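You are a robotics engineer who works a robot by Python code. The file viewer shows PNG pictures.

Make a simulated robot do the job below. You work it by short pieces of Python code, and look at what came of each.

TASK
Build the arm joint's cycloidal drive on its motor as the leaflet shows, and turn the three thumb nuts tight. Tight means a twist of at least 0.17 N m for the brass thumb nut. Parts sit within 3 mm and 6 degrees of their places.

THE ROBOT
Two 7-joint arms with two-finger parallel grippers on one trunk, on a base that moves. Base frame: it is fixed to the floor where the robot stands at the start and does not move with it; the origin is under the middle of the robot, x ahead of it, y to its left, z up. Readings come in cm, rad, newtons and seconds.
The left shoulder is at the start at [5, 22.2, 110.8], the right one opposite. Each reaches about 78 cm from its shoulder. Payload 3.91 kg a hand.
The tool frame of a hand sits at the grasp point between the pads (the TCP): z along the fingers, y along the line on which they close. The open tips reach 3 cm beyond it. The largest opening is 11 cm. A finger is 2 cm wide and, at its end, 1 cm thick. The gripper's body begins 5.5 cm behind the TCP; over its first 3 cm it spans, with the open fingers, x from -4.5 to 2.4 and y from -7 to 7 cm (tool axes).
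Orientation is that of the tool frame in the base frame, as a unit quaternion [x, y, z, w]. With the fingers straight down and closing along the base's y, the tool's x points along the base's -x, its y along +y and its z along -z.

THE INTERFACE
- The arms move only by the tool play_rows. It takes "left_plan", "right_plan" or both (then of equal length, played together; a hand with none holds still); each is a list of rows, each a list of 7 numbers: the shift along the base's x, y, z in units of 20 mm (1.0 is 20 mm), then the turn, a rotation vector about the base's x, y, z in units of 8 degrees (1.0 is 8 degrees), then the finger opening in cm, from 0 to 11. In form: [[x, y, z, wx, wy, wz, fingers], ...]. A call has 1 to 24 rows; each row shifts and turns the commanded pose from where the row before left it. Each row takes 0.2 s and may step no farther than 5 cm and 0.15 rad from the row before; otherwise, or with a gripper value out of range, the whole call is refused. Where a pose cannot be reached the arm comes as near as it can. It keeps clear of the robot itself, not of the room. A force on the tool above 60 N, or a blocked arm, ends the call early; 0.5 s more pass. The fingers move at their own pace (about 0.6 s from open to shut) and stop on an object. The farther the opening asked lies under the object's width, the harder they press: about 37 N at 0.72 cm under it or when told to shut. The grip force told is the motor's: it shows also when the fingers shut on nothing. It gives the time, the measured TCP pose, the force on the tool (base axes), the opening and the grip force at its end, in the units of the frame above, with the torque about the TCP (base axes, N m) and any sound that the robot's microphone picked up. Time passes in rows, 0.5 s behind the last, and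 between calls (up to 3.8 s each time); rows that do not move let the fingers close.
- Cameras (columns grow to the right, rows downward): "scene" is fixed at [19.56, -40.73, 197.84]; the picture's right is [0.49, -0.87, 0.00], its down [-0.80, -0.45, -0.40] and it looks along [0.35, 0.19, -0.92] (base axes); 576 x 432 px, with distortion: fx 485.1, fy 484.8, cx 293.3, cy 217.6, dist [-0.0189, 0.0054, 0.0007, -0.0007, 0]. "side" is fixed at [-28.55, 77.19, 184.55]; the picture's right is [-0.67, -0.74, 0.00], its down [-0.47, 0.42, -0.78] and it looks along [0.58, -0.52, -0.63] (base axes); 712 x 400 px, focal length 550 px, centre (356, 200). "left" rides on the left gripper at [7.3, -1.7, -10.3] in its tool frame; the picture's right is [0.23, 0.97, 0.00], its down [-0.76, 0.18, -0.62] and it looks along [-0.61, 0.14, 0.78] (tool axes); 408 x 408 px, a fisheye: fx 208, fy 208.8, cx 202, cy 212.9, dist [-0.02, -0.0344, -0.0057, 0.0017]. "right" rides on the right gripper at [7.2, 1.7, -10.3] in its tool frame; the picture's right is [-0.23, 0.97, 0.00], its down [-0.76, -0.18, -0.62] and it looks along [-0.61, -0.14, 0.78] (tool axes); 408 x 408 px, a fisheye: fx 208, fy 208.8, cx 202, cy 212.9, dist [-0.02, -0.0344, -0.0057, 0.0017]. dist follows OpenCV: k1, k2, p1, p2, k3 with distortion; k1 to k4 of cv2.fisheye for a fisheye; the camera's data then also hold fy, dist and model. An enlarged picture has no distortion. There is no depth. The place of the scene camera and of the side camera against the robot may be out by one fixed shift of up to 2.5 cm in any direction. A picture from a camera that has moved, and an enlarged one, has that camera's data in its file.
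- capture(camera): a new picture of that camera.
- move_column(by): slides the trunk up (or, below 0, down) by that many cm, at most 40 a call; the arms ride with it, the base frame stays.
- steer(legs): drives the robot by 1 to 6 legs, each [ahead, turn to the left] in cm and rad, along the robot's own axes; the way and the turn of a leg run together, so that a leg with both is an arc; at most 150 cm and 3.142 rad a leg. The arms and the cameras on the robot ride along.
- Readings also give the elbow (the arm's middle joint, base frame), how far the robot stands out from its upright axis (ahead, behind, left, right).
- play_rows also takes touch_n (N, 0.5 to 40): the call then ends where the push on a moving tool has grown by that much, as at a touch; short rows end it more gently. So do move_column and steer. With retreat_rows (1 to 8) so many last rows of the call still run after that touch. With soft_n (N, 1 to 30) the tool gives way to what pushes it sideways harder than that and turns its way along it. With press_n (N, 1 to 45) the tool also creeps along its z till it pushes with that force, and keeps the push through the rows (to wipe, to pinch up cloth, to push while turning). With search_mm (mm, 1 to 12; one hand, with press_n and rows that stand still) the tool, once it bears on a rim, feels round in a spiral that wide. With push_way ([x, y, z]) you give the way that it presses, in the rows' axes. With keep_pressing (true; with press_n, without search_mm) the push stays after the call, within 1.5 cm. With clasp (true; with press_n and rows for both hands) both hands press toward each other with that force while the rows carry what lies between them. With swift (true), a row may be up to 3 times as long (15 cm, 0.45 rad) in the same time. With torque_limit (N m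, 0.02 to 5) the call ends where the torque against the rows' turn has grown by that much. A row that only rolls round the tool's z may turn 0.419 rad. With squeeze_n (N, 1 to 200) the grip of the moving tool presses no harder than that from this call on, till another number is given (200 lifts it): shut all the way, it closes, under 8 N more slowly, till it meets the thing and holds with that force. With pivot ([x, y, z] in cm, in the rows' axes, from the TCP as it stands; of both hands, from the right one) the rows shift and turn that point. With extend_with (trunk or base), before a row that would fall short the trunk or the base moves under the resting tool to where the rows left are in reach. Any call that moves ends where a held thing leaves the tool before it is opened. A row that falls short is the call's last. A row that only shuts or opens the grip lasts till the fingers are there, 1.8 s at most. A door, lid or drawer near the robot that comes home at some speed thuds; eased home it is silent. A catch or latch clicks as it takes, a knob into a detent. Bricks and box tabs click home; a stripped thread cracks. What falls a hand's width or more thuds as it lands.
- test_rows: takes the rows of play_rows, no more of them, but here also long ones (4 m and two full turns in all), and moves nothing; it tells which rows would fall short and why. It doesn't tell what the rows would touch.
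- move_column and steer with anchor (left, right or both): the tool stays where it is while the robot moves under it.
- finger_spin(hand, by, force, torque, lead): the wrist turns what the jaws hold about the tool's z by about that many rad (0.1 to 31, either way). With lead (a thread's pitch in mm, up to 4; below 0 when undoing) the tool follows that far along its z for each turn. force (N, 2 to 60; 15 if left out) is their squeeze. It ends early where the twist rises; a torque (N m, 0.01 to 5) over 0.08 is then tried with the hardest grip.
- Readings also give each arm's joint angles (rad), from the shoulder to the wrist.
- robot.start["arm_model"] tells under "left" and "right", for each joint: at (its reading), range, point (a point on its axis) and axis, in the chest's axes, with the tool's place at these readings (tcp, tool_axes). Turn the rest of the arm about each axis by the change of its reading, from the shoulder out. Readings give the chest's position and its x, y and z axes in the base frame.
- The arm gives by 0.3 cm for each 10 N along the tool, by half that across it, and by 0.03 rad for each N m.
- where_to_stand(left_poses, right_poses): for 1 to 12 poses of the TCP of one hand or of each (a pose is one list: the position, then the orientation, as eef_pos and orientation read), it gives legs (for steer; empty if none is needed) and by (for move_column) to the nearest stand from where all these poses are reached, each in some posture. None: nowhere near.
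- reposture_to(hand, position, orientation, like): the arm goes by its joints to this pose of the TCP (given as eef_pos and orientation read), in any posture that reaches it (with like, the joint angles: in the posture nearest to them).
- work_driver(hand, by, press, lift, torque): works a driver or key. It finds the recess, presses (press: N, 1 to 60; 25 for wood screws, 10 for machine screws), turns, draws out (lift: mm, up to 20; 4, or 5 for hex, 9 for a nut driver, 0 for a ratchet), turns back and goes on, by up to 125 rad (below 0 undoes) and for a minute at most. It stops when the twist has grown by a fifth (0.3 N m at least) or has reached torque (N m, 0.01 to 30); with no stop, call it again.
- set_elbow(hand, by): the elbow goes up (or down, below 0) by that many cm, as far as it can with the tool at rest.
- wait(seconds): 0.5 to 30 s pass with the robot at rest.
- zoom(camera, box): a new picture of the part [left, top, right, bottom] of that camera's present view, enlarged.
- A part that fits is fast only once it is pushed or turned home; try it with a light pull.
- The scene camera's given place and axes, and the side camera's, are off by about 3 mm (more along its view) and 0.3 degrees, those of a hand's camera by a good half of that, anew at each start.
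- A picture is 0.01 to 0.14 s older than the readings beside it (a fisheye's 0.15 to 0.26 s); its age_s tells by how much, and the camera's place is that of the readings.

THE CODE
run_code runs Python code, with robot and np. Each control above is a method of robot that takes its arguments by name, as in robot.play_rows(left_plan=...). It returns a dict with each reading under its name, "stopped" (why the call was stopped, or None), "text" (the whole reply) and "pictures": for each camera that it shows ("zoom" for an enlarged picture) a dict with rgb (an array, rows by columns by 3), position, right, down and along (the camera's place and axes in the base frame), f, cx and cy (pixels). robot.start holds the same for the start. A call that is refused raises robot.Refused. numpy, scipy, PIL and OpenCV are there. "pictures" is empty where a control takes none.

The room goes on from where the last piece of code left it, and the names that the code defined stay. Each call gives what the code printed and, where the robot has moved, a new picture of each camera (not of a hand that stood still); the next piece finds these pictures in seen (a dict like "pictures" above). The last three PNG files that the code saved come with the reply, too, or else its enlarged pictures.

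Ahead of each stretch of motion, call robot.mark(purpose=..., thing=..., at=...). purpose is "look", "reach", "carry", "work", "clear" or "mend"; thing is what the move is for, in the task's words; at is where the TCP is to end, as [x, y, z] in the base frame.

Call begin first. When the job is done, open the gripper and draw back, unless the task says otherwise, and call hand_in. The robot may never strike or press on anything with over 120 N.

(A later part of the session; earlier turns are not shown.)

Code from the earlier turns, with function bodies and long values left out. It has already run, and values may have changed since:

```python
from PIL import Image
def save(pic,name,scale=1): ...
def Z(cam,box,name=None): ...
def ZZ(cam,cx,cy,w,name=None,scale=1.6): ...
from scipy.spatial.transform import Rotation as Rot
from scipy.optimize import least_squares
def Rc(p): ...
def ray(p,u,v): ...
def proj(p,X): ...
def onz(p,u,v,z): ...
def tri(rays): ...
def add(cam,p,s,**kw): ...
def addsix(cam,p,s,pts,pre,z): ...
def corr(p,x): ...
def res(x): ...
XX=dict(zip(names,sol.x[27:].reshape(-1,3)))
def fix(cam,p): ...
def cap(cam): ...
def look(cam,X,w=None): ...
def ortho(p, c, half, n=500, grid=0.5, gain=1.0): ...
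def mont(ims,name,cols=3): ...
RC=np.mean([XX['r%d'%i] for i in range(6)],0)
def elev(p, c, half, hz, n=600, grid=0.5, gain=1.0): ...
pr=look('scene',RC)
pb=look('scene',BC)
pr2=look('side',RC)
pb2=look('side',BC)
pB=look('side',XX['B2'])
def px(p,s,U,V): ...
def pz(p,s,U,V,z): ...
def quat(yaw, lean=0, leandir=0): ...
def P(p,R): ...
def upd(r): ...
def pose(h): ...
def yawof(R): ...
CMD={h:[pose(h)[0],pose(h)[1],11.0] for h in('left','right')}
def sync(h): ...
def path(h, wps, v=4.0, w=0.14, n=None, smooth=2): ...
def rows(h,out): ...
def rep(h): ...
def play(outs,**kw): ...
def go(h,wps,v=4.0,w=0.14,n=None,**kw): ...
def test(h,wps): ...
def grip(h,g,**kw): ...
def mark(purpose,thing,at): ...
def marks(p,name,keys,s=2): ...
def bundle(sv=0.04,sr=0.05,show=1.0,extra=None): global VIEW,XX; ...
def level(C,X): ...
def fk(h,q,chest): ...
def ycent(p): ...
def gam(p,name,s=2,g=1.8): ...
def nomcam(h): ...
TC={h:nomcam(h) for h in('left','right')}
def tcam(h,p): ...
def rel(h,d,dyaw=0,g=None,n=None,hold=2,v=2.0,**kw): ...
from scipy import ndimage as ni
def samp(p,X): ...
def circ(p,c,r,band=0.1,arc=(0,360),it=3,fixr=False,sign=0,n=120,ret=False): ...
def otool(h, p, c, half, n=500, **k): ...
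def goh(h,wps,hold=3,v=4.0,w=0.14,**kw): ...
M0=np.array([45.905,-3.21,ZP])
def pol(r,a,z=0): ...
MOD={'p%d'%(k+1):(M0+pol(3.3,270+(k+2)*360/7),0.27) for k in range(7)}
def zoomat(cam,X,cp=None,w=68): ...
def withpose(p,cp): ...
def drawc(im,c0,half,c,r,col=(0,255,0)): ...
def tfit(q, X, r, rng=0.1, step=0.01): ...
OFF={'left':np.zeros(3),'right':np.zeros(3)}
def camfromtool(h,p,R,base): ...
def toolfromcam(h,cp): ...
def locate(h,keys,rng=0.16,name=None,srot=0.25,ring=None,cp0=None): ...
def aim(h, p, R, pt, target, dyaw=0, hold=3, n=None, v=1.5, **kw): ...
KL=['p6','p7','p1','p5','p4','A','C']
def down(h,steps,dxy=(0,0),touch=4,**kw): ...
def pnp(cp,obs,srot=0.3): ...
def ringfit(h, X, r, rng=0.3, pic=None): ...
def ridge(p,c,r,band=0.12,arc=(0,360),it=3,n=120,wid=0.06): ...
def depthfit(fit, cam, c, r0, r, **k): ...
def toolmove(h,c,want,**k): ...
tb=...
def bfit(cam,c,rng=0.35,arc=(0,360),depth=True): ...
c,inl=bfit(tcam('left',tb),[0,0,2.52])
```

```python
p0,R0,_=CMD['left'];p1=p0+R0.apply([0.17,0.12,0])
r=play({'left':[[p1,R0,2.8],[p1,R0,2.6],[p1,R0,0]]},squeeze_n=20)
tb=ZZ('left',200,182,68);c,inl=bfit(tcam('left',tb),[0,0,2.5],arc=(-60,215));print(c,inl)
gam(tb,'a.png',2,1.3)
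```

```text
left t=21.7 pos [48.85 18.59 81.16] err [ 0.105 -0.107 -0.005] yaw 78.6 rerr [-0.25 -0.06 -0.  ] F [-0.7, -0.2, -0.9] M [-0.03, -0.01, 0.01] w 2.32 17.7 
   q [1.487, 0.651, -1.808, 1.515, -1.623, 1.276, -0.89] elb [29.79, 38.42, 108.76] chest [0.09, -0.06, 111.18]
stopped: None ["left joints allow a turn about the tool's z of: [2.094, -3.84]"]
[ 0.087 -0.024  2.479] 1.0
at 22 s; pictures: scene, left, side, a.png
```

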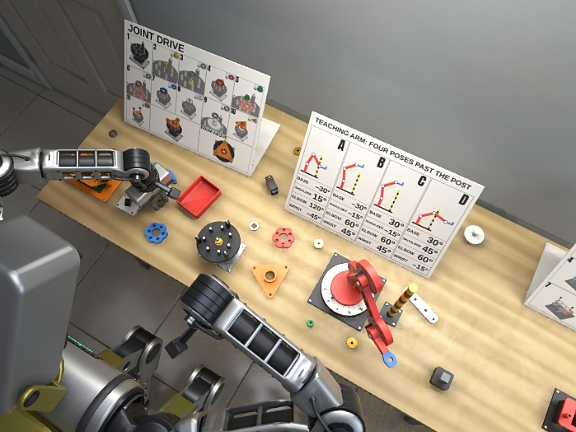

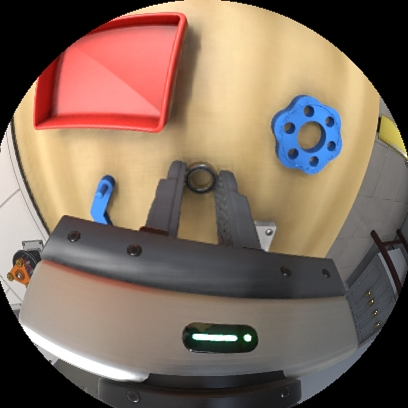

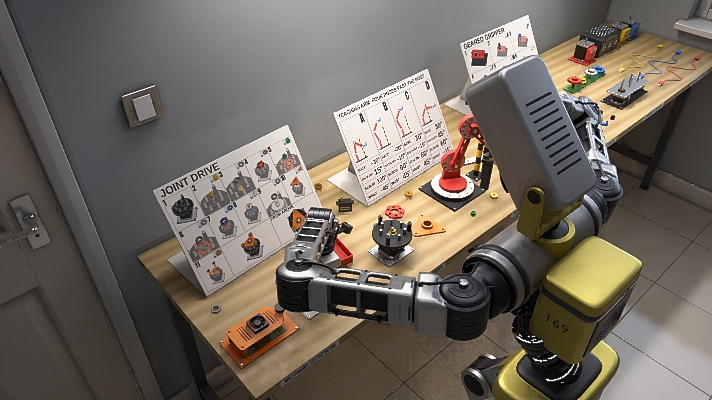

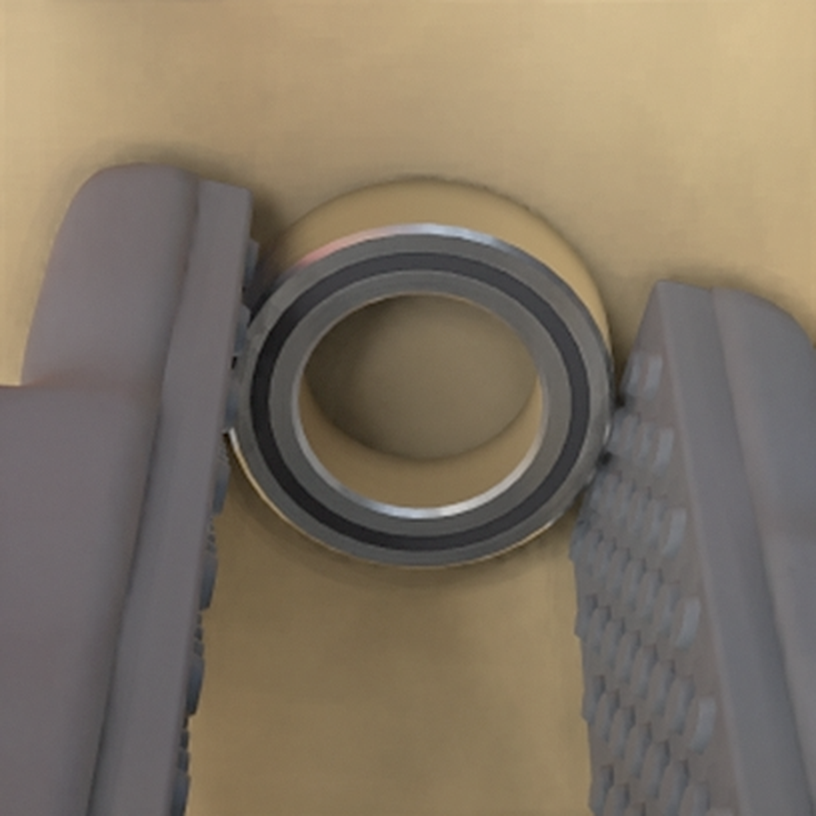

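```python
CAM1=M0+[-0.06,-0.2,-1.1]
OFF['left']=np.array([0.03,0.06,0.18])
def above(h,pt,target,R,off=None): return np.array(target)-R.apply(pt)+(OFF[h] if off is None else off)
p0,R0,_=CMD['left'];pt=np.array([0.087,-0.02,2.48])
T=above('left',pt,[CAM1[0],CAM1[1],87.0+0.69],R0)
mark('carry','bearing',[T[0],T[1],87.9])
o=path('left',[(p0+[0,-0.3,6],None,None),([47.5,11,93.5],None,None),(T+[0,0.5,4.2],None,None),(T+[0,0,2],None,None)])
o+=[[T+[0,0,dz],R0,0] for dz in(1.2,0.6,0.2,0,0,0,0)]
r=play({'left':o})
cp,p,R=locate('left',KL,rng=0.3,name='b.png')
tb=ZZ('left',200,182,68);pt,inl=bfit(tcam('left',tb),pt,arc=(-60,215));print(pt,inl,'bearing',p+R.apply(pt)-M0)
q=withpose(ZZ('left',200,172,68),cp)
mont([drawc(ortho(q,CAM1,1.8,700,gain=1.3),CAM1,1.8,CAM1,0.712)],'a.png')
```

```text
left t=25.2 pos [45.82 -3.29 90.51] err [-0.053 -0.029  0.16 ] yaw 78.6 rerr [-0.25 -0.06 -0.  ] F [-0.4, 0.4, -0.2] M [0.01, 0.0, -0.02] w 2.32 17.4 
   q [1.625, 0.099, -1.703, 1.353, -1.491, 1.454, -0.524] elb [34.9, 23.1, 112.77] chest [0.09, -0.06, 111.25]
stopped: None ["left joints allow a turn about the tool's z of: [2.443, -3.491]"]
locate rms 0.41 max 0.73 tool [45.875 -3.357 90.302] cmd-true [-0.003  0.096  0.048] rot err [-0.12   0.078  0.306]
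[ 0.082 -0.016  2.488] 1.0 bearing [-0.033 -0.236  1.054]
at 25 s; pictures: scene, left, side, b.png, a.png
```

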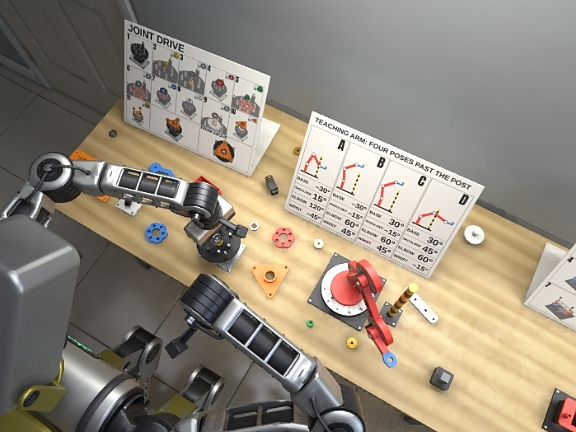

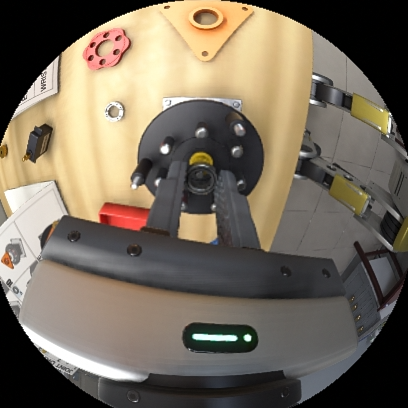

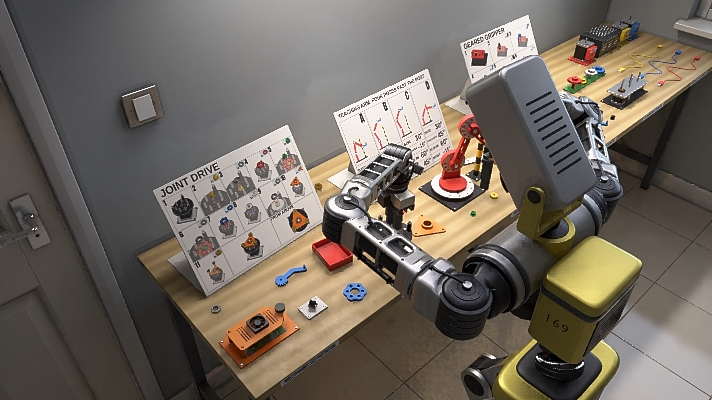

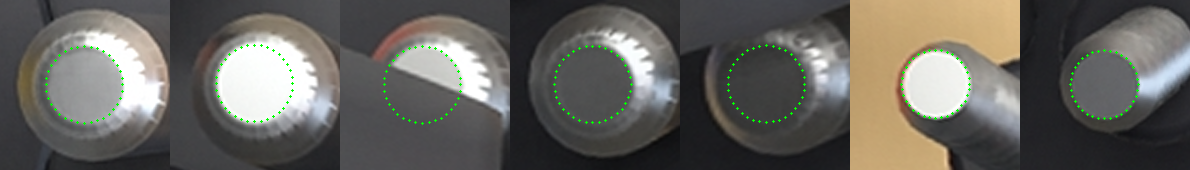

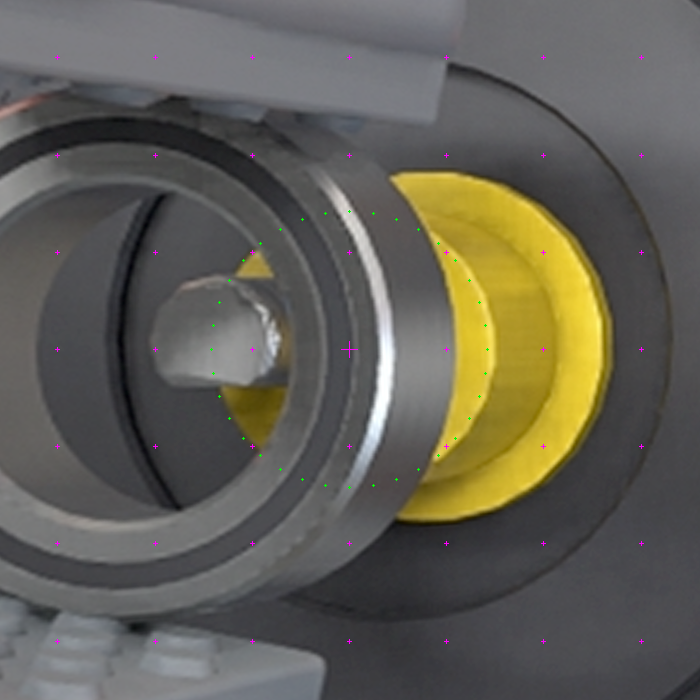

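```python
r=down('left',[0.4,0.4,0.3,0.2,0.15,0.15,0.15,0.2,0.2,0.15,0.15,0.15],(-0.01,0.03))
cp,p,R=locate('left',['p6','p7','p5','A','C'],rng=0.3,name='b.png')
tb=ZZ('left',200,182,68);pt,inl=bfit(tcam('left',tb),pt,arc=(-60,215));print(pt,inl,'bearing',p+R.apply(pt)-M0)
gam(ZZ('left',200,172,110),'a.png',2,1.4)
```

```text
left t=27.3 pos [45.89 -3.24 89.03] err [ 0.027 -0.009  1.28 ] yaw 78.6 rerr [-0.25 -0.06 -0.  ] F [0.1, -0.4, 0.9] M [-0.03, 0.02, -0.02] w 2.32 17.7 
   q [1.6, 0.101, -1.719, 1.351, -1.51, 1.431, -0.525] elb [34.69, 23.12, 111.54] chest [0.09, -0.06, 111.25]
stopped: stopped in row 8 (left hand): the force on the tool changed by as much as was asked; the commanded pose now lies on the row's line, as far along as the tool got ["left joints allow a turn about the tool's z of: [2.443, -3.491]", "stopped in row 8 (left hand): the force on the tool changed by as much as was asked; the commanded pose now lies on the row's line, as far along as the tool got"]
locate rms 0.21 max 0.42 tool [45.913 -3.191 88.841] cmd-true [-0.023 -0.049  0.189] rot err [0.08  0.016 0.362]
[0.017 0.003 2.594] 1.0 bearing [ 0.004 -0.004 -0.514]
at 27 s; pictures: scene, left, side, b.png, a.png
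```

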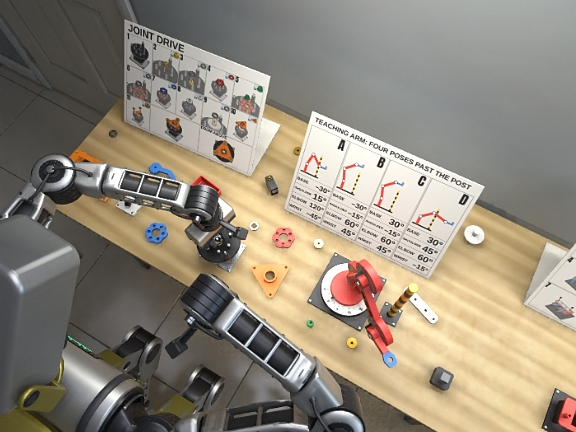

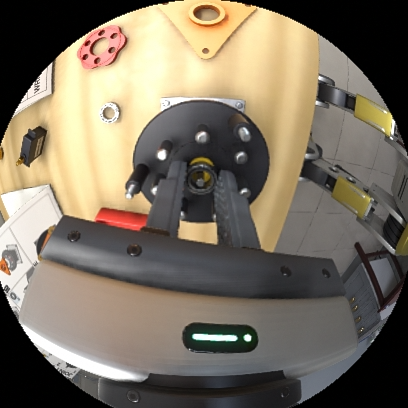

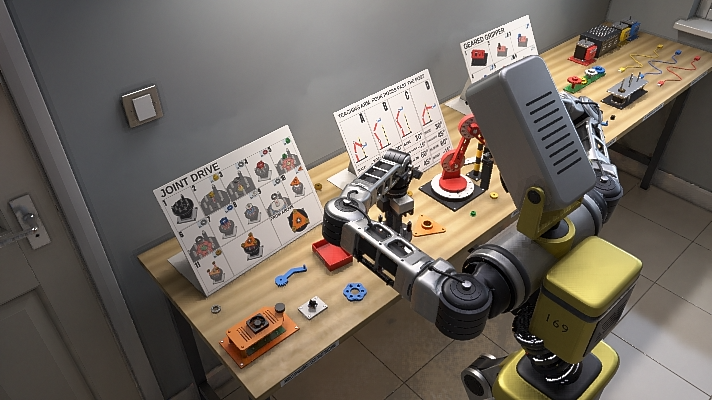

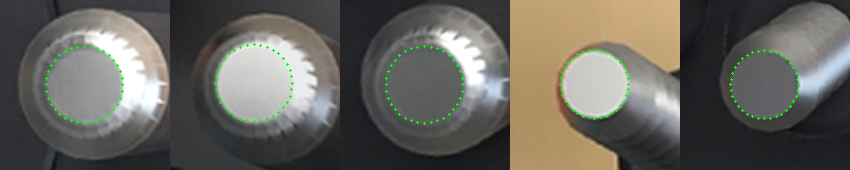

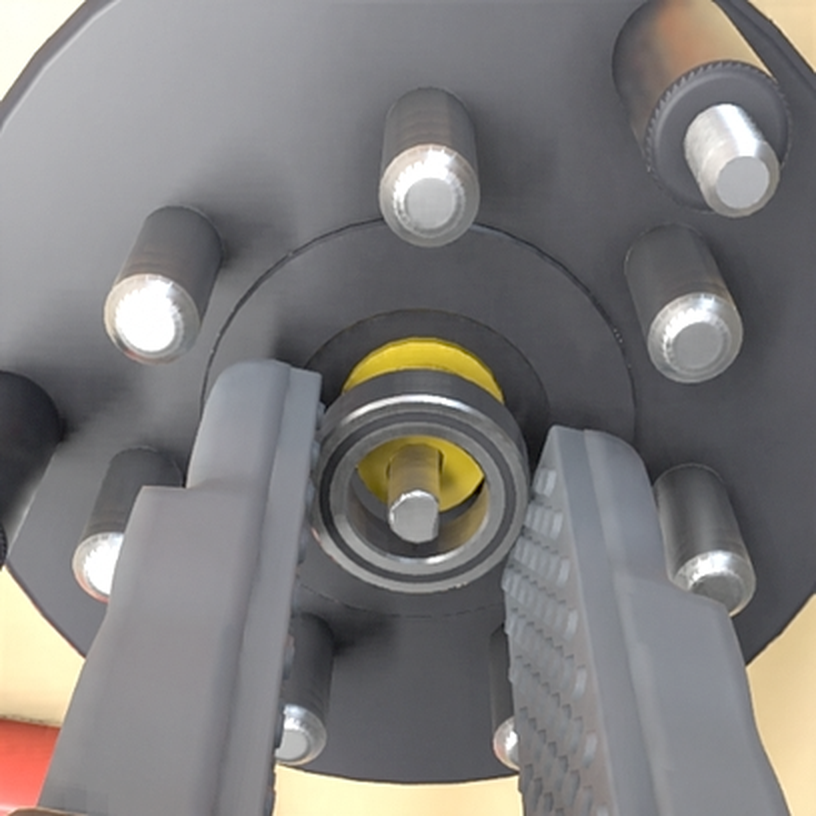

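```python
def tilted(cam,c,w):
    # camera expressed in a frame tilted by rotation vector w about point c
    Rw=Rot.from_rotvec(w).inv();q=dict(cam);q['position']=c+Rw.apply(np.array(cam['position'])-c)
    for k in('right','down','along'):q[k]=Rw.apply(cam[k])
    return q
def bpose(cam,c,arc=(0,360)):
    c=np.array(c,float);a=np.radians(np.linspace(*arc,160,endpoint=False));e=np.c_[np.cos(a),np.sin(a),0*a]
    t=0.98+np.linspace(-.06,.06,61);wid=.06;f_=lambda d:np.log(samp(cam,c+e[:,None,:]*(t+d)[None,:,None]).mean(2)+8)
    A=f_(wid+.02)-f_(wid-.02);B=f_(-wid-.02)-f_(-wid+.02);G=ni.gaussian_filter(A+B-np.abs(A-B)*.7,(1,4));j=G.argmax(1);ok=(j>0)&(j<60)&(G.max(1)>.3*np.median(G.max(1)))
    Q=(c+e*t[j][:,None])[ok];o=np.array(cam['position']);D=Q-o
    def f(x):
        n=Rot.from_rotvec([0,x[3],0]).apply([0,0,1]);s=((x[:3]-o)@n)/(D@n);return np.linalg.norm(o+D*s[:,None]-x[:3],axis=1)-0.98
    s=least_squares(f,np.r_[c,0],loss='cauchy',f_scale=.005);return s.x[:3],round(np.degrees(s.x[3]),1),round(f(s.x).std(),4)
tq=tcam('left',tb);print(bpose(tq,pt))
q=withpose(tb,cp);print(circ(q,M0+[-.05,-.21,-1.17],0.712,0.08,arc=(20,160),fixr=True)[0]-M0)
mont([drawc(ortho(q,M0+[-.05,-.21,-1.17],1.8,700,gain=1.3),M0+[-.05,-.21,0],1.8,M0+[-.05,-.21,0],0.712)],'a.png')
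```

```text
(array([ 0.066, -0.013,  2.502]), np.float64(1.0), np.float64(0.0011))
[-0.028 -0.189 -1.17 ]
at 27 s; pictures: a.png
```

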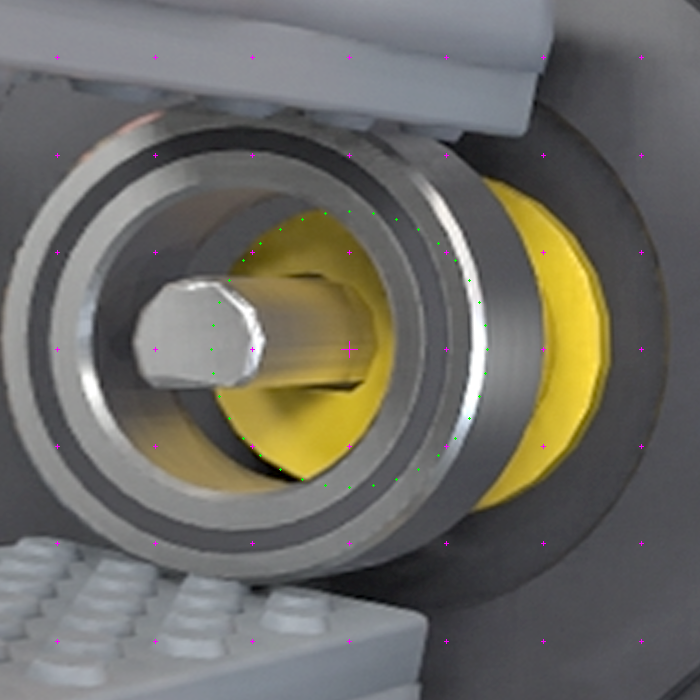

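```python
pt=np.array([0.066,-0.013,2.502]);CAM1=M0+[-0.03,-0.195,-1.17]
d=CAM1-(p+R.apply(pt));print(d)
r=rel('left',[d[0]*1.15,d[1]*1.15,0.06],n=1,hold=2)
cp,p,R=locate('left',['p6','p7','p5','A','C'],rng=0.2)
tb=ZZ('left',200,182,68);pt,tl,_=bpose(tcam('left',tb),pt);print(pt,tl,'bearing',p+R.apply(pt)-M0)
q=withpose(tb,cp);print(circ(q,CAM1,0.712,0.08,arc=(20,160),fixr=True)[0]-M0)
mont([ortho(q,CAM1,1.8,600,gain=1.3)],'a.png')
```

```text
[-0.04  -0.14  -0.749]
left t=28.0 pos [45.71 -3.39 89.09] err [-0.134  0.01   0.   ] yaw 78.6 rerr [0. 0. 0.] F [0.1, -0.2, 0.6] M [0.0, -0.06, -0.02] w 2.32 17.1 
   q [1.6, 0.098, -1.719, 1.351, -1.51, 1.431, -0.522] elb [35.03, 23.43, 112.04] chest [0.09, -0.06, 111.25]
stopped: None ["left joints allow a turn about the tool's z of: [2.443, -3.491]"]
locate rms 0.16 max 0.30 tool [45.823 -3.285 88.859] cmd-true [ 0.021 -0.116  0.231] rot err [0.02  0.009 0.284]
[ 0.065 -0.012  2.506] 1.0 bearing [-0.08  -0.151 -0.406]
[-0.051 -0.192 -1.17 ]
at 28 s; pictures: scene, side, a.png
```

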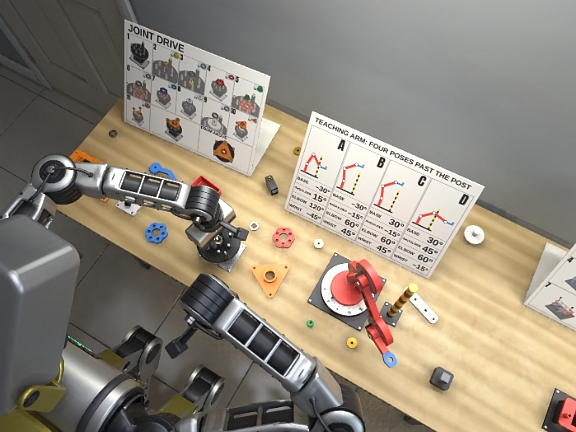

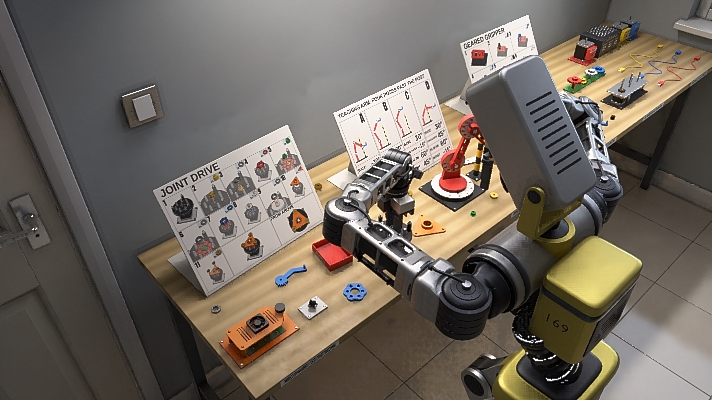

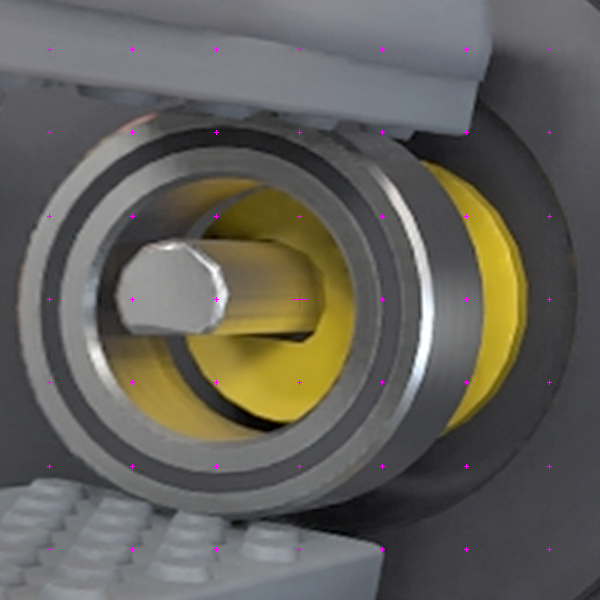

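```python
r=down('left',[0.0,0.08,0.1,0.12,0.15,0.15,0.15,0.12,0.12,0.12],(0.03,-0.05))
cp,p,R=locate('left',['p6','p7','p5','A','C'],rng=0.3)
tb=ZZ('left',200,182,68);pt,tl,_=bpose(tcam('left',tb),pt);print(pt,tl,'bearing',p+R.apply(pt)-M0)
gam(ZZ('left',200,172,90),'a.png',2,1.4)
```

```text
left t=30.4 pos [45.8  -3.47 88.26] err [-0.074 -0.02   0.28 ] yaw 78.6 rerr [0. 0. 0.] F [0.8, 1.5, -0.1] M [0.05, -0.02, -0.01] w 2.32 17.8 
   q [1.587, 0.093, -1.728, 1.342, -1.52, 1.419, -0.524] elb [34.92, 22.81, 111.63] chest [0.09, -0.05, 111.25]
stopped: stopped in row 9 (left hand): the force on the tool changed by as much as was asked; the commanded pose now lies on the row's line, as far along as the tool got ["left joints allow a turn about the tool's z of: [2.443, -3.491]", "stopped in row 9 (left hand): the force on the tool changed by as much as was asked; the commanded pose now lies on the row's line, as far along as the tool got"]
locate rms 0.17 max 0.29 tool [45.866 -3.42  88.041] cmd-true [-0.066 -0.05   0.219] rot err [-0.047  0.067  0.326]
[ 0.066 -0.013  2.504] 0.2 bearing [-0.04  -0.29  -1.223]
at 30 s; pictures: scene, left, side, a.png
```

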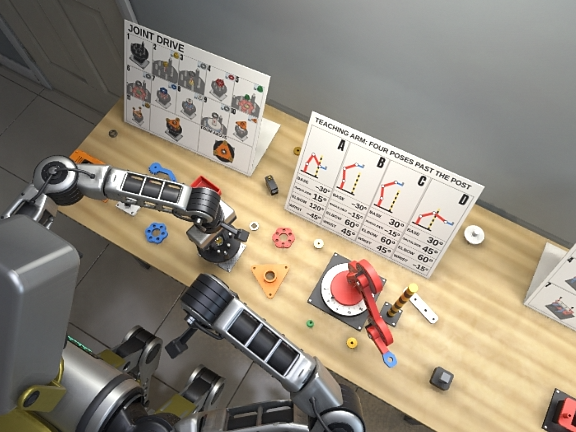

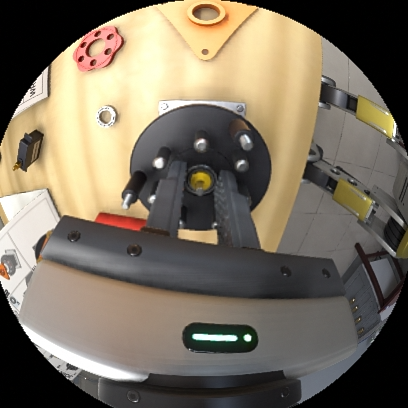

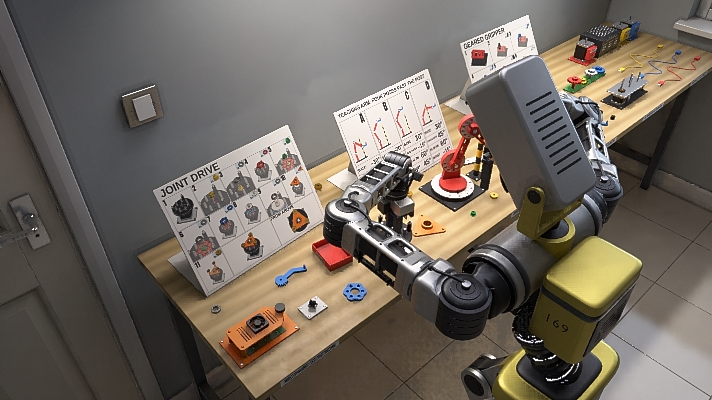

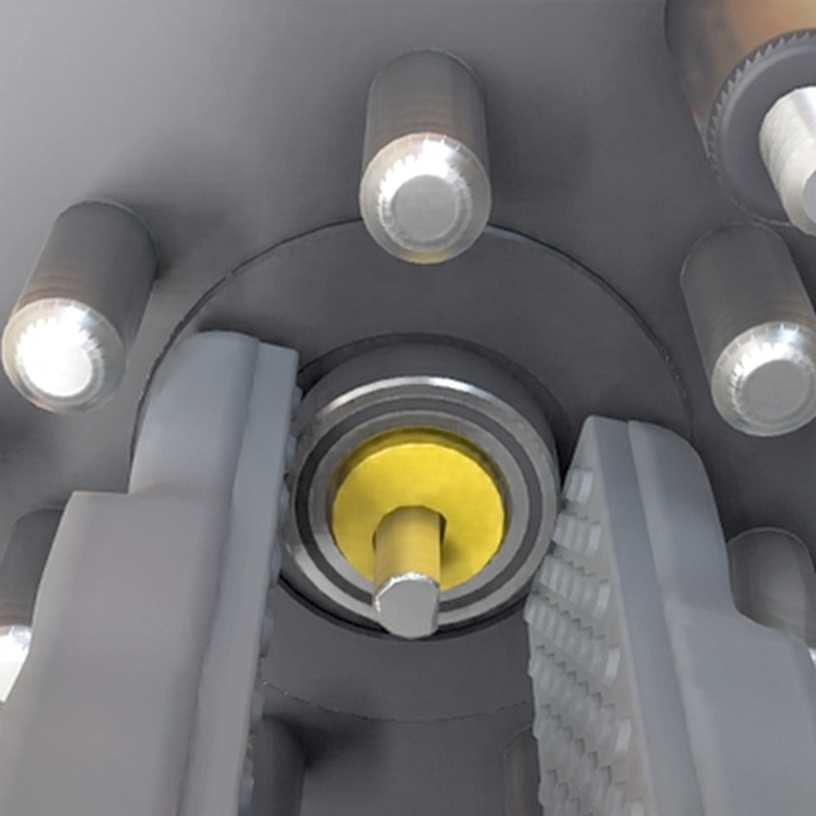

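```python
RC=np.mean([XX['r%d'%i] for i in range(6)],0);BC=np.mean([XX['b%d'%i] for i in range(6)],0)
def sixang(pre):
    P_=np.array([XX[pre+str(i)] for i in range(6)]);d=P_-P_.mean(0);return np.degrees(np.angle(np.exp(6j*np.arctan2(d[:,1],d[:,0])).mean())/6)%60,np.linalg.norm(d[:,:2],axis=1).mean()
print(RC,sixang('r'),BC,sixang('b'))
test('right',[([50,-17,97],quat(-3.4),6.6),(RC+[0,0,6],None,6.6),(RC+[0,0,2.6],None,6.6),(RC+[0,0,14],None,6.6),([45.9,-3.4,93],quat(1.3),6.6),([45.9,-3.4,89.7],None,6.6)])
p0,R0,_=CMD['left']
mark('clear','bearing',[41.3,21,93])
p1=p0+[0,0.1,0.0]
r=play({'left':[[p1,R0,0],[p1,R0,2.85],[p1,R0,2.85],[p1+[0,0,0.8],R0,2.85],[p1+[0,0,2.4],R0,2.85]]})
mark('reach','red disc',RC+[0,0,2.65])
oL=path('left',[(p1+[0,0.5,7],None,3.5),([42,16,95.5],quat(10),6.6),([41.3,21,93],quat(-10.4),6.6)])
oR=path('right',[([36,-19,104],None,9),([54,-16.3,94],quat(-3.4),6.8),(RC+[0,0,10],None,6.8),(RC+[0,0,7],None,6.8)])
T=RC+[0,0,5.5]
oR=[list(CMD['right'])]*2+oR+[[T+[0,0,dz],oR[-1][1],6.8] for dz in(0.8,0.3,0,0,0,0)]
r=play({'left':oL,'right':oR})
tr=ZZ('right',204,178,150);gam(tr,'a.png',3,1.3)
```

```text
[ 56.72  -15.496  78.711] (np.float64(26.780728486782515), np.float64(1.9249031746608727)) [41.257 14.517 78.71 ] (np.float64(49.71335012758971), np.float64(1.9367611462374252))
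right hand would fall short: row 5, 6 (row 5: the arm would meet the other arm; short by 10.1 cm and 0.052 rad; the last pose is in reach with the trunk moved by -25.0 cm; with extend_with the robot looks for a place from which the rows are in reach)
left t=32.1 pos [46.08 -3.36 90.78] err [0.28 0.01 0.12] yaw 78.6 rerr [0. 0. 0.] F [0.1, -0.1, 0.3] M [-0.02, 0.0, 0.0] w 2.81 0.0 
   q [1.627, 0.098, -1.698, 1.346, -1.491, 1.461, -0.529] elb [34.78, 23.06, 112.53] chest [0.1, -0.06, 111.25]
stopped: None ["left joints allow a turn about the tool's z of: [2.443, -3.491]"]
left t=36.2 pos [41.39 20.95 93.07] err [ 0.09 -0.05  0.07] yaw -10.4 rerr [ 0.08 -0.35 -0.04] F [-0.1, -1.2, 0.5] M [0.0, 0.05, 0.05] w 6.6 0.1 
   q [1.634, 0.916, -1.628, 1.948, -1.545, 1.548, -2.295] elb [24.5, 44.74, 112.89] chest [0.05, 0.0, 111.43]
right t=36.2 pos [ 57.01 -15.56  84.15] err [ 0.29  -0.064 -0.061] yaw -3.4 rerr [ 0.    0.   -0.04] F [0.0, 0.3, 0.5] M [-0.01, 0.01, -0.02] w 6.79 0.1 
   q [1.396, 0.38, -1.534, 1.03, -1.696, 1.464, -2.428] elb [33.11, -31.57, 106.54] chest [0.05, 0.0, 111.43]
stopped: None ["left joints allow a turn about the tool's z of: [0.698, -5.236]", "right joints allow a turn about the tool's z of: [5.411, -0.524]"]
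at 36 s; pictures: scene, right, left, side, a.png
```

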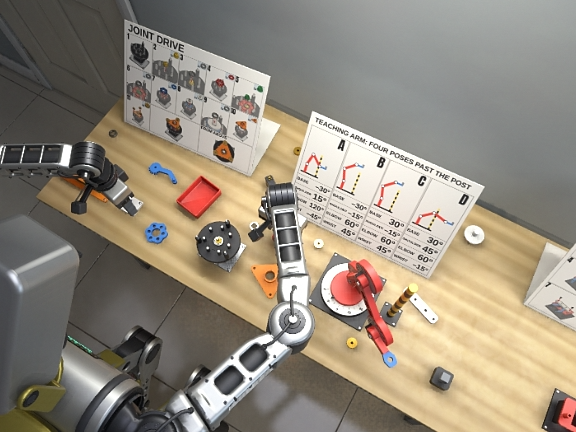

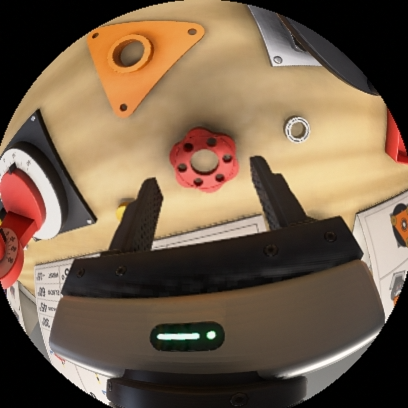

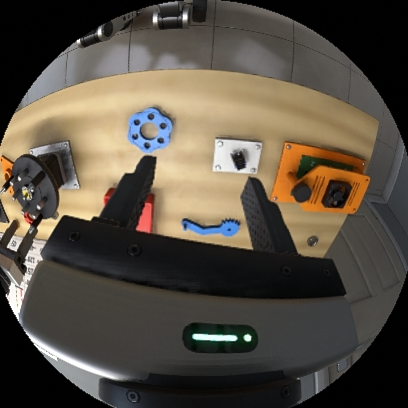

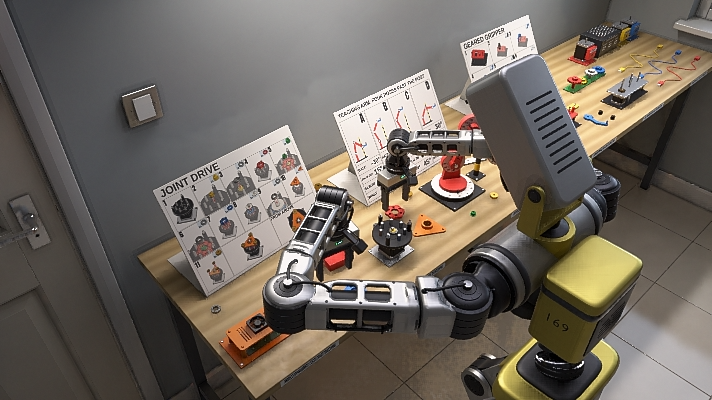

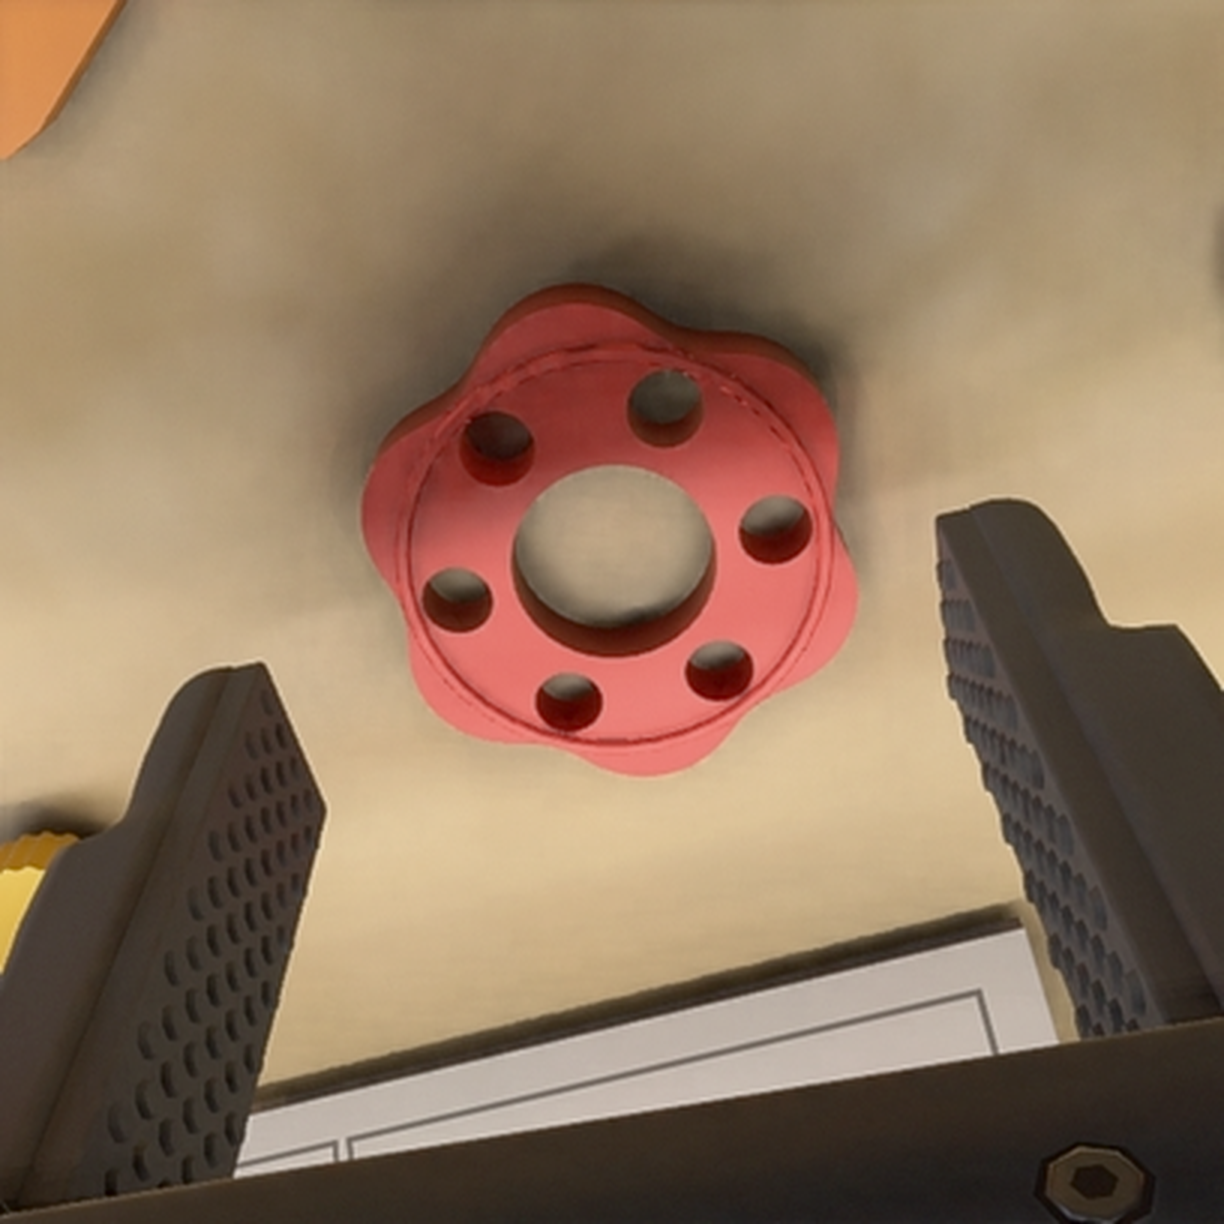

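```python
fa=ZZ('right',152,192,50);fb=ZZ('right',255,172,50)
mont([Image.fromarray((255*(np.asarray(f['rgb'])/255.)**(1/1.6)).astype(np.uint8)).resize((816,816),Image.LANCZOS) for f in(fa,fb)],'a.png')
tt=tcam('right',tr)
for nm,(U,V) in dict(nL=(263,661),fL=(327,810),nR=(936,516)).items(): print(nm,pz(tt,3,U,V,3.0))
def discfit(cam,c,a0,Rh=None,skip=(),band=0.15):
    # six holes on the plane z=c[2]; gives centre, angle, ring radius
    c=np.array(c,float);R_=Rh or 1.93
    for it in range(2):
        H=[];ks=[]
        for k in range(6):
            if k in skip: continue
            X=c+pol(R_,a0+60*k);h,r,inl=circ(cam,X,0.42,band if it==0 else 0.05,n=60)
            if inl>0.5 and abs(r-0.42)<0.04:H.append(h[:2]);ks.append(k)
        H=np.array(H);f=lambda x:np.ravel(H-np.array([x[:2]+pol(x[3],x[2]+60*k)[:2] for k in ks]))
        s=least_squares(f,[c[0],c[1],a0,R_],loss='soft_l1',f_scale=0.01);c[:2]=s.x[:2];a0=s.x[2];R_=s.x[3]
    return c,a0,R_,len(ks),round(f(s.x).std(),4)
for nm,q,c,a in(('rs',fix('scene',pr['raw']),RC,26.6),('rd',fix('side',pr2['raw']),RC,26.6),('bs',fix('scene',pb['raw']),BC,49.7),('bd',fix('side',pb2['raw']),BC,49.7)):
    print(nm,discfit(q,c,a),circ(q,c,1.21,0.12))
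td=ZZ('right',204,163,80);mont([otool('right',td,[0,0,5.5],3.4,700)],'b.png')
print(discfit(tcam('right',td),[0.1,0,5.5],30,band=0.25))
```

```text
nL [ 0.987 -3.311  3.   ]
fL [-0.942 -3.3    3.   ]
nR [0.992 3.646 3.   ]
rs (array([ 56.701, -15.497,  78.711]), np.float64(26.726864937112282), np.float64(1.9231396620910775), 6, np.float64(0.0022)) (array([ 56.704, -15.498,  78.711]), 1.2095, 1.0)
rd (array([ 56.71 , -15.501,  78.711]), np.float64(26.83725503639944), np.float64(1.927289019986171), 6, np.float64(0.0032)) (array([ 56.703, -15.493,  78.711]), 1.2136, 1.0)
bs (array([41.224, 14.507, 78.71 ]), np.float64(49.779448451364765), np.float64(1.9248281086085948), 6, np.float64(0.0023)) (array([41.227, 14.508, 78.71 ]), 1.2162, 1.0)
bd (array([41.237, 14.53 , 78.71 ]), np.float64(49.86172037638716), np.float64(1.925027731861433), 6, np.float64(0.0029)) (array([41.236, 14.532, 78.71 ]), 1.2124, 1.0)
(array([0.052, 0.255, 5.5  ]), np.float64(29.697519940025558), np.float64(1.9276598363882225), 6, np.float64(0.0007))
at 36 s; pictures: a.png, b.png
```

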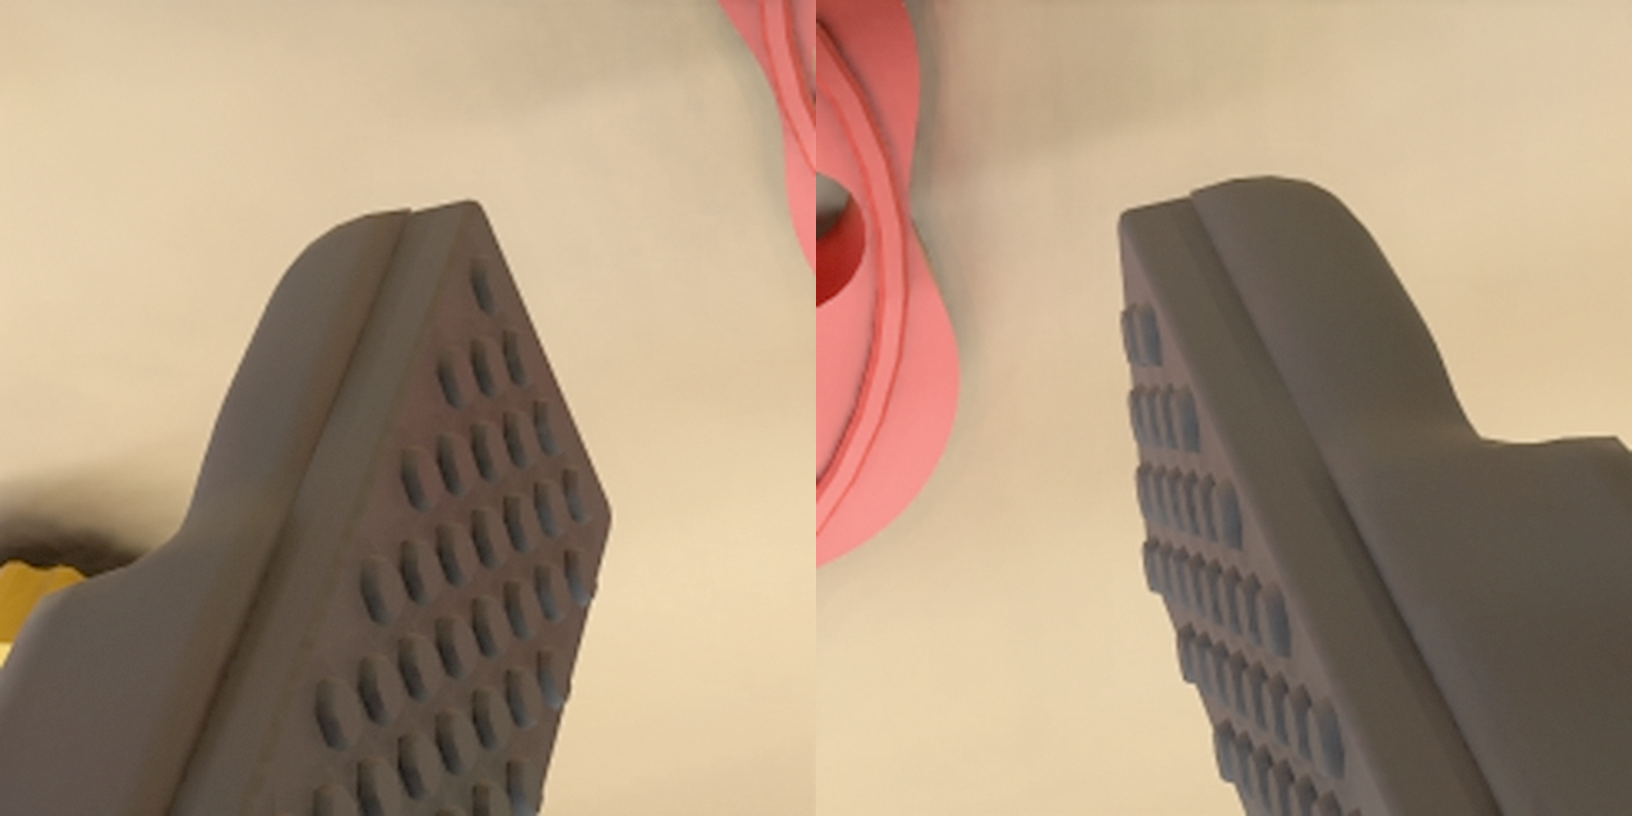

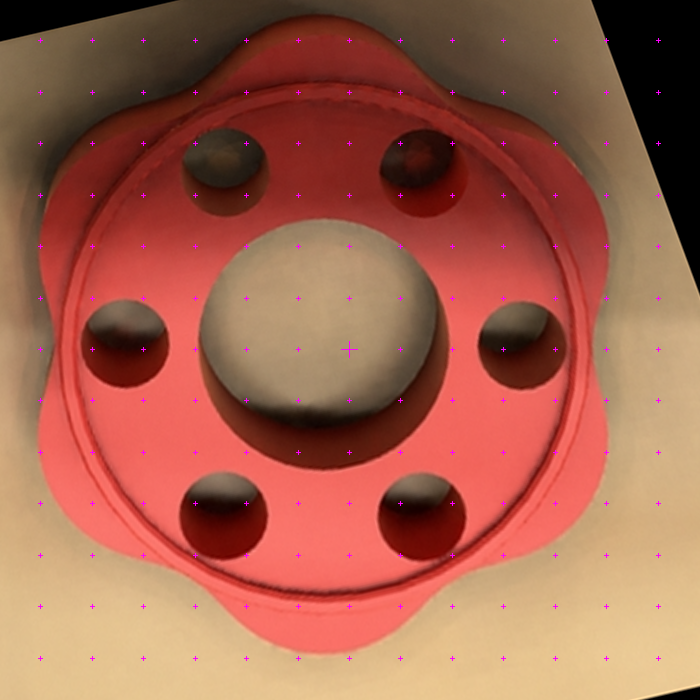

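```python
nL=pz(tcam('right',fa),2,479,199,3.);fL=pz(tcam('right',fa),2,613,519,3.);nR=pz(tcam('right',fb),2,302,212,3.);print(nL,fL,nR)
TC['right']['position']=TC['right']['position']-[(nL[0]+fL[0])/2,(nL[1]+nR[1])/2,0];print(TC['right']['position'])
def dpose(h,pic,c,a0,skip=(),band=0.15):
    cam=tcam(h,pic);o=cam['position']
    for i in range(2):
        c,a0,R_,n,e=discfit(cam,c,a0,skip=skip,band=band if i==0 else 0.05);c=o+(c-o)*1.925/R_
    print('disc in tool',c,'angle %.2f'%a0,n,e);return c,a0
c,a=dpose('right',td,[0.03,0.09,5.48],29.7)
r=toolmove('right',c,[0,0,2.68],g=6.2,n=5,hold=3)
td=ZZ('right',204,178,90);c,a=dpose('right',td,[0,0,2.68],29.7,band=0.25)
gam(td,'a.png',2,1.3)
```

```text
[ 0.973 -3.293  3.   ] [-0.974 -3.298  3.   ] [0.997 3.636 3.   ]
[  7.251   1.518 -10.3  ]
disc in tool [0.062 0.086 5.478] angle 29.70 6 0.0007
right t=37.9 pos [ 56.69 -15.57  81.39] err [ 0.027 -0.163 -0.022] yaw -3.4 rerr [ 0.    0.   -0.04] F [-0.5, 0.9, 0.0] M [-0.02, 0.0, -0.02] w 6.2 0.0 
   q [1.353, 0.367, -1.55, 1.005, -1.714, 1.415, -2.433] elb [32.89, -31.07, 105.11] chest [0.05, 0.0, 111.43]
stopped: None ["right joints allow a turn about the tool's z of: [5.411, -0.524]"]
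disc in tool [-0.172 -0.034  2.746] angle 29.66 6 0.0009
at 38 s; pictures: scene, right, side, a.png
```

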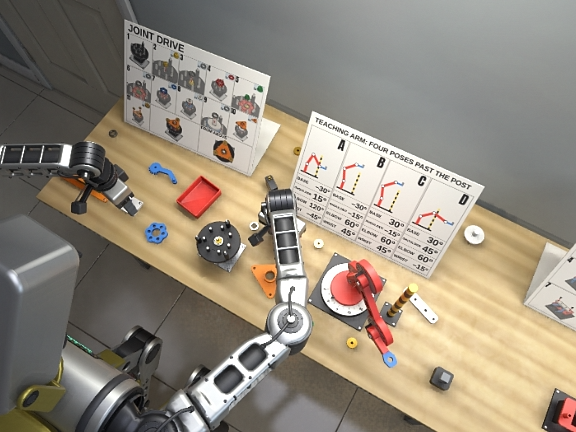

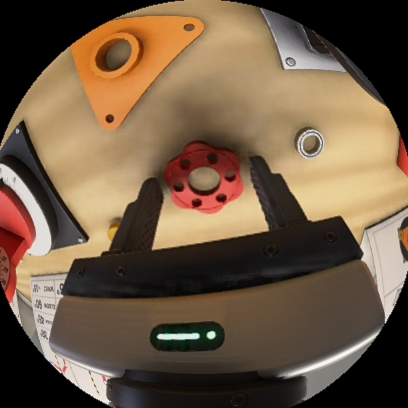

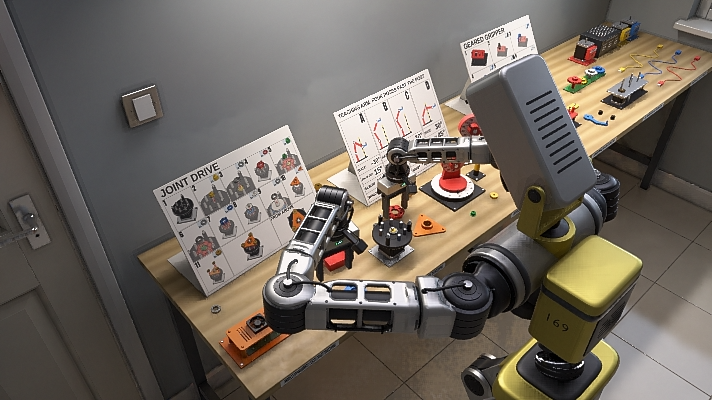

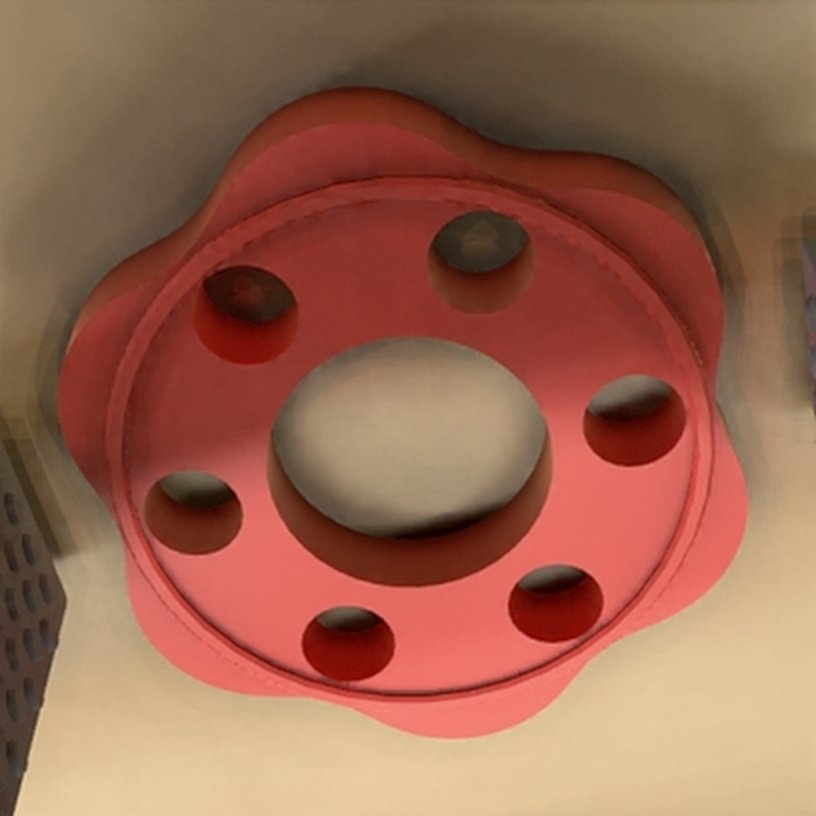

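```python
p0,R0,_=CMD['right'];p1=p0+R0.apply([-0.18,-0.03,0.1])
r=play({'right':[[p1,R0,6.0],[p1,R0,5.8],[p1,R0,5.8],[p1,R0,0]]},squeeze_n=20)
td=ZZ('right',204,178,90);c,a=dpose('right',td,[0,0,2.66],29.7,band=0.2)
gam(ZZ('right',204,178,110),'a.png',2,1.3)
```

```text
right t=39.0 pos [ 56.94 -15.59  81.35] err [ 0.099 -0.142  0.038] yaw -3.4 rerr [ 0.    0.11 -0.04] F [0.1, 0.7, -0.1] M [-0.03, 0.02, -0.01] w 5.47 19.1 
   q [1.351, 0.356, -1.548, 0.983, -1.712, 1.414, -2.447] elb [33.06, -30.97, 105.32] chest [0.05, 0.0, 111.43]
stopped: None ["right joints allow a turn about the tool's z of: [5.411, -0.524]"]
disc in tool [0.021 0.002 2.641] angle 30.15 6 0.0021
at 39 s; pictures: scene, right, side, a.png
```

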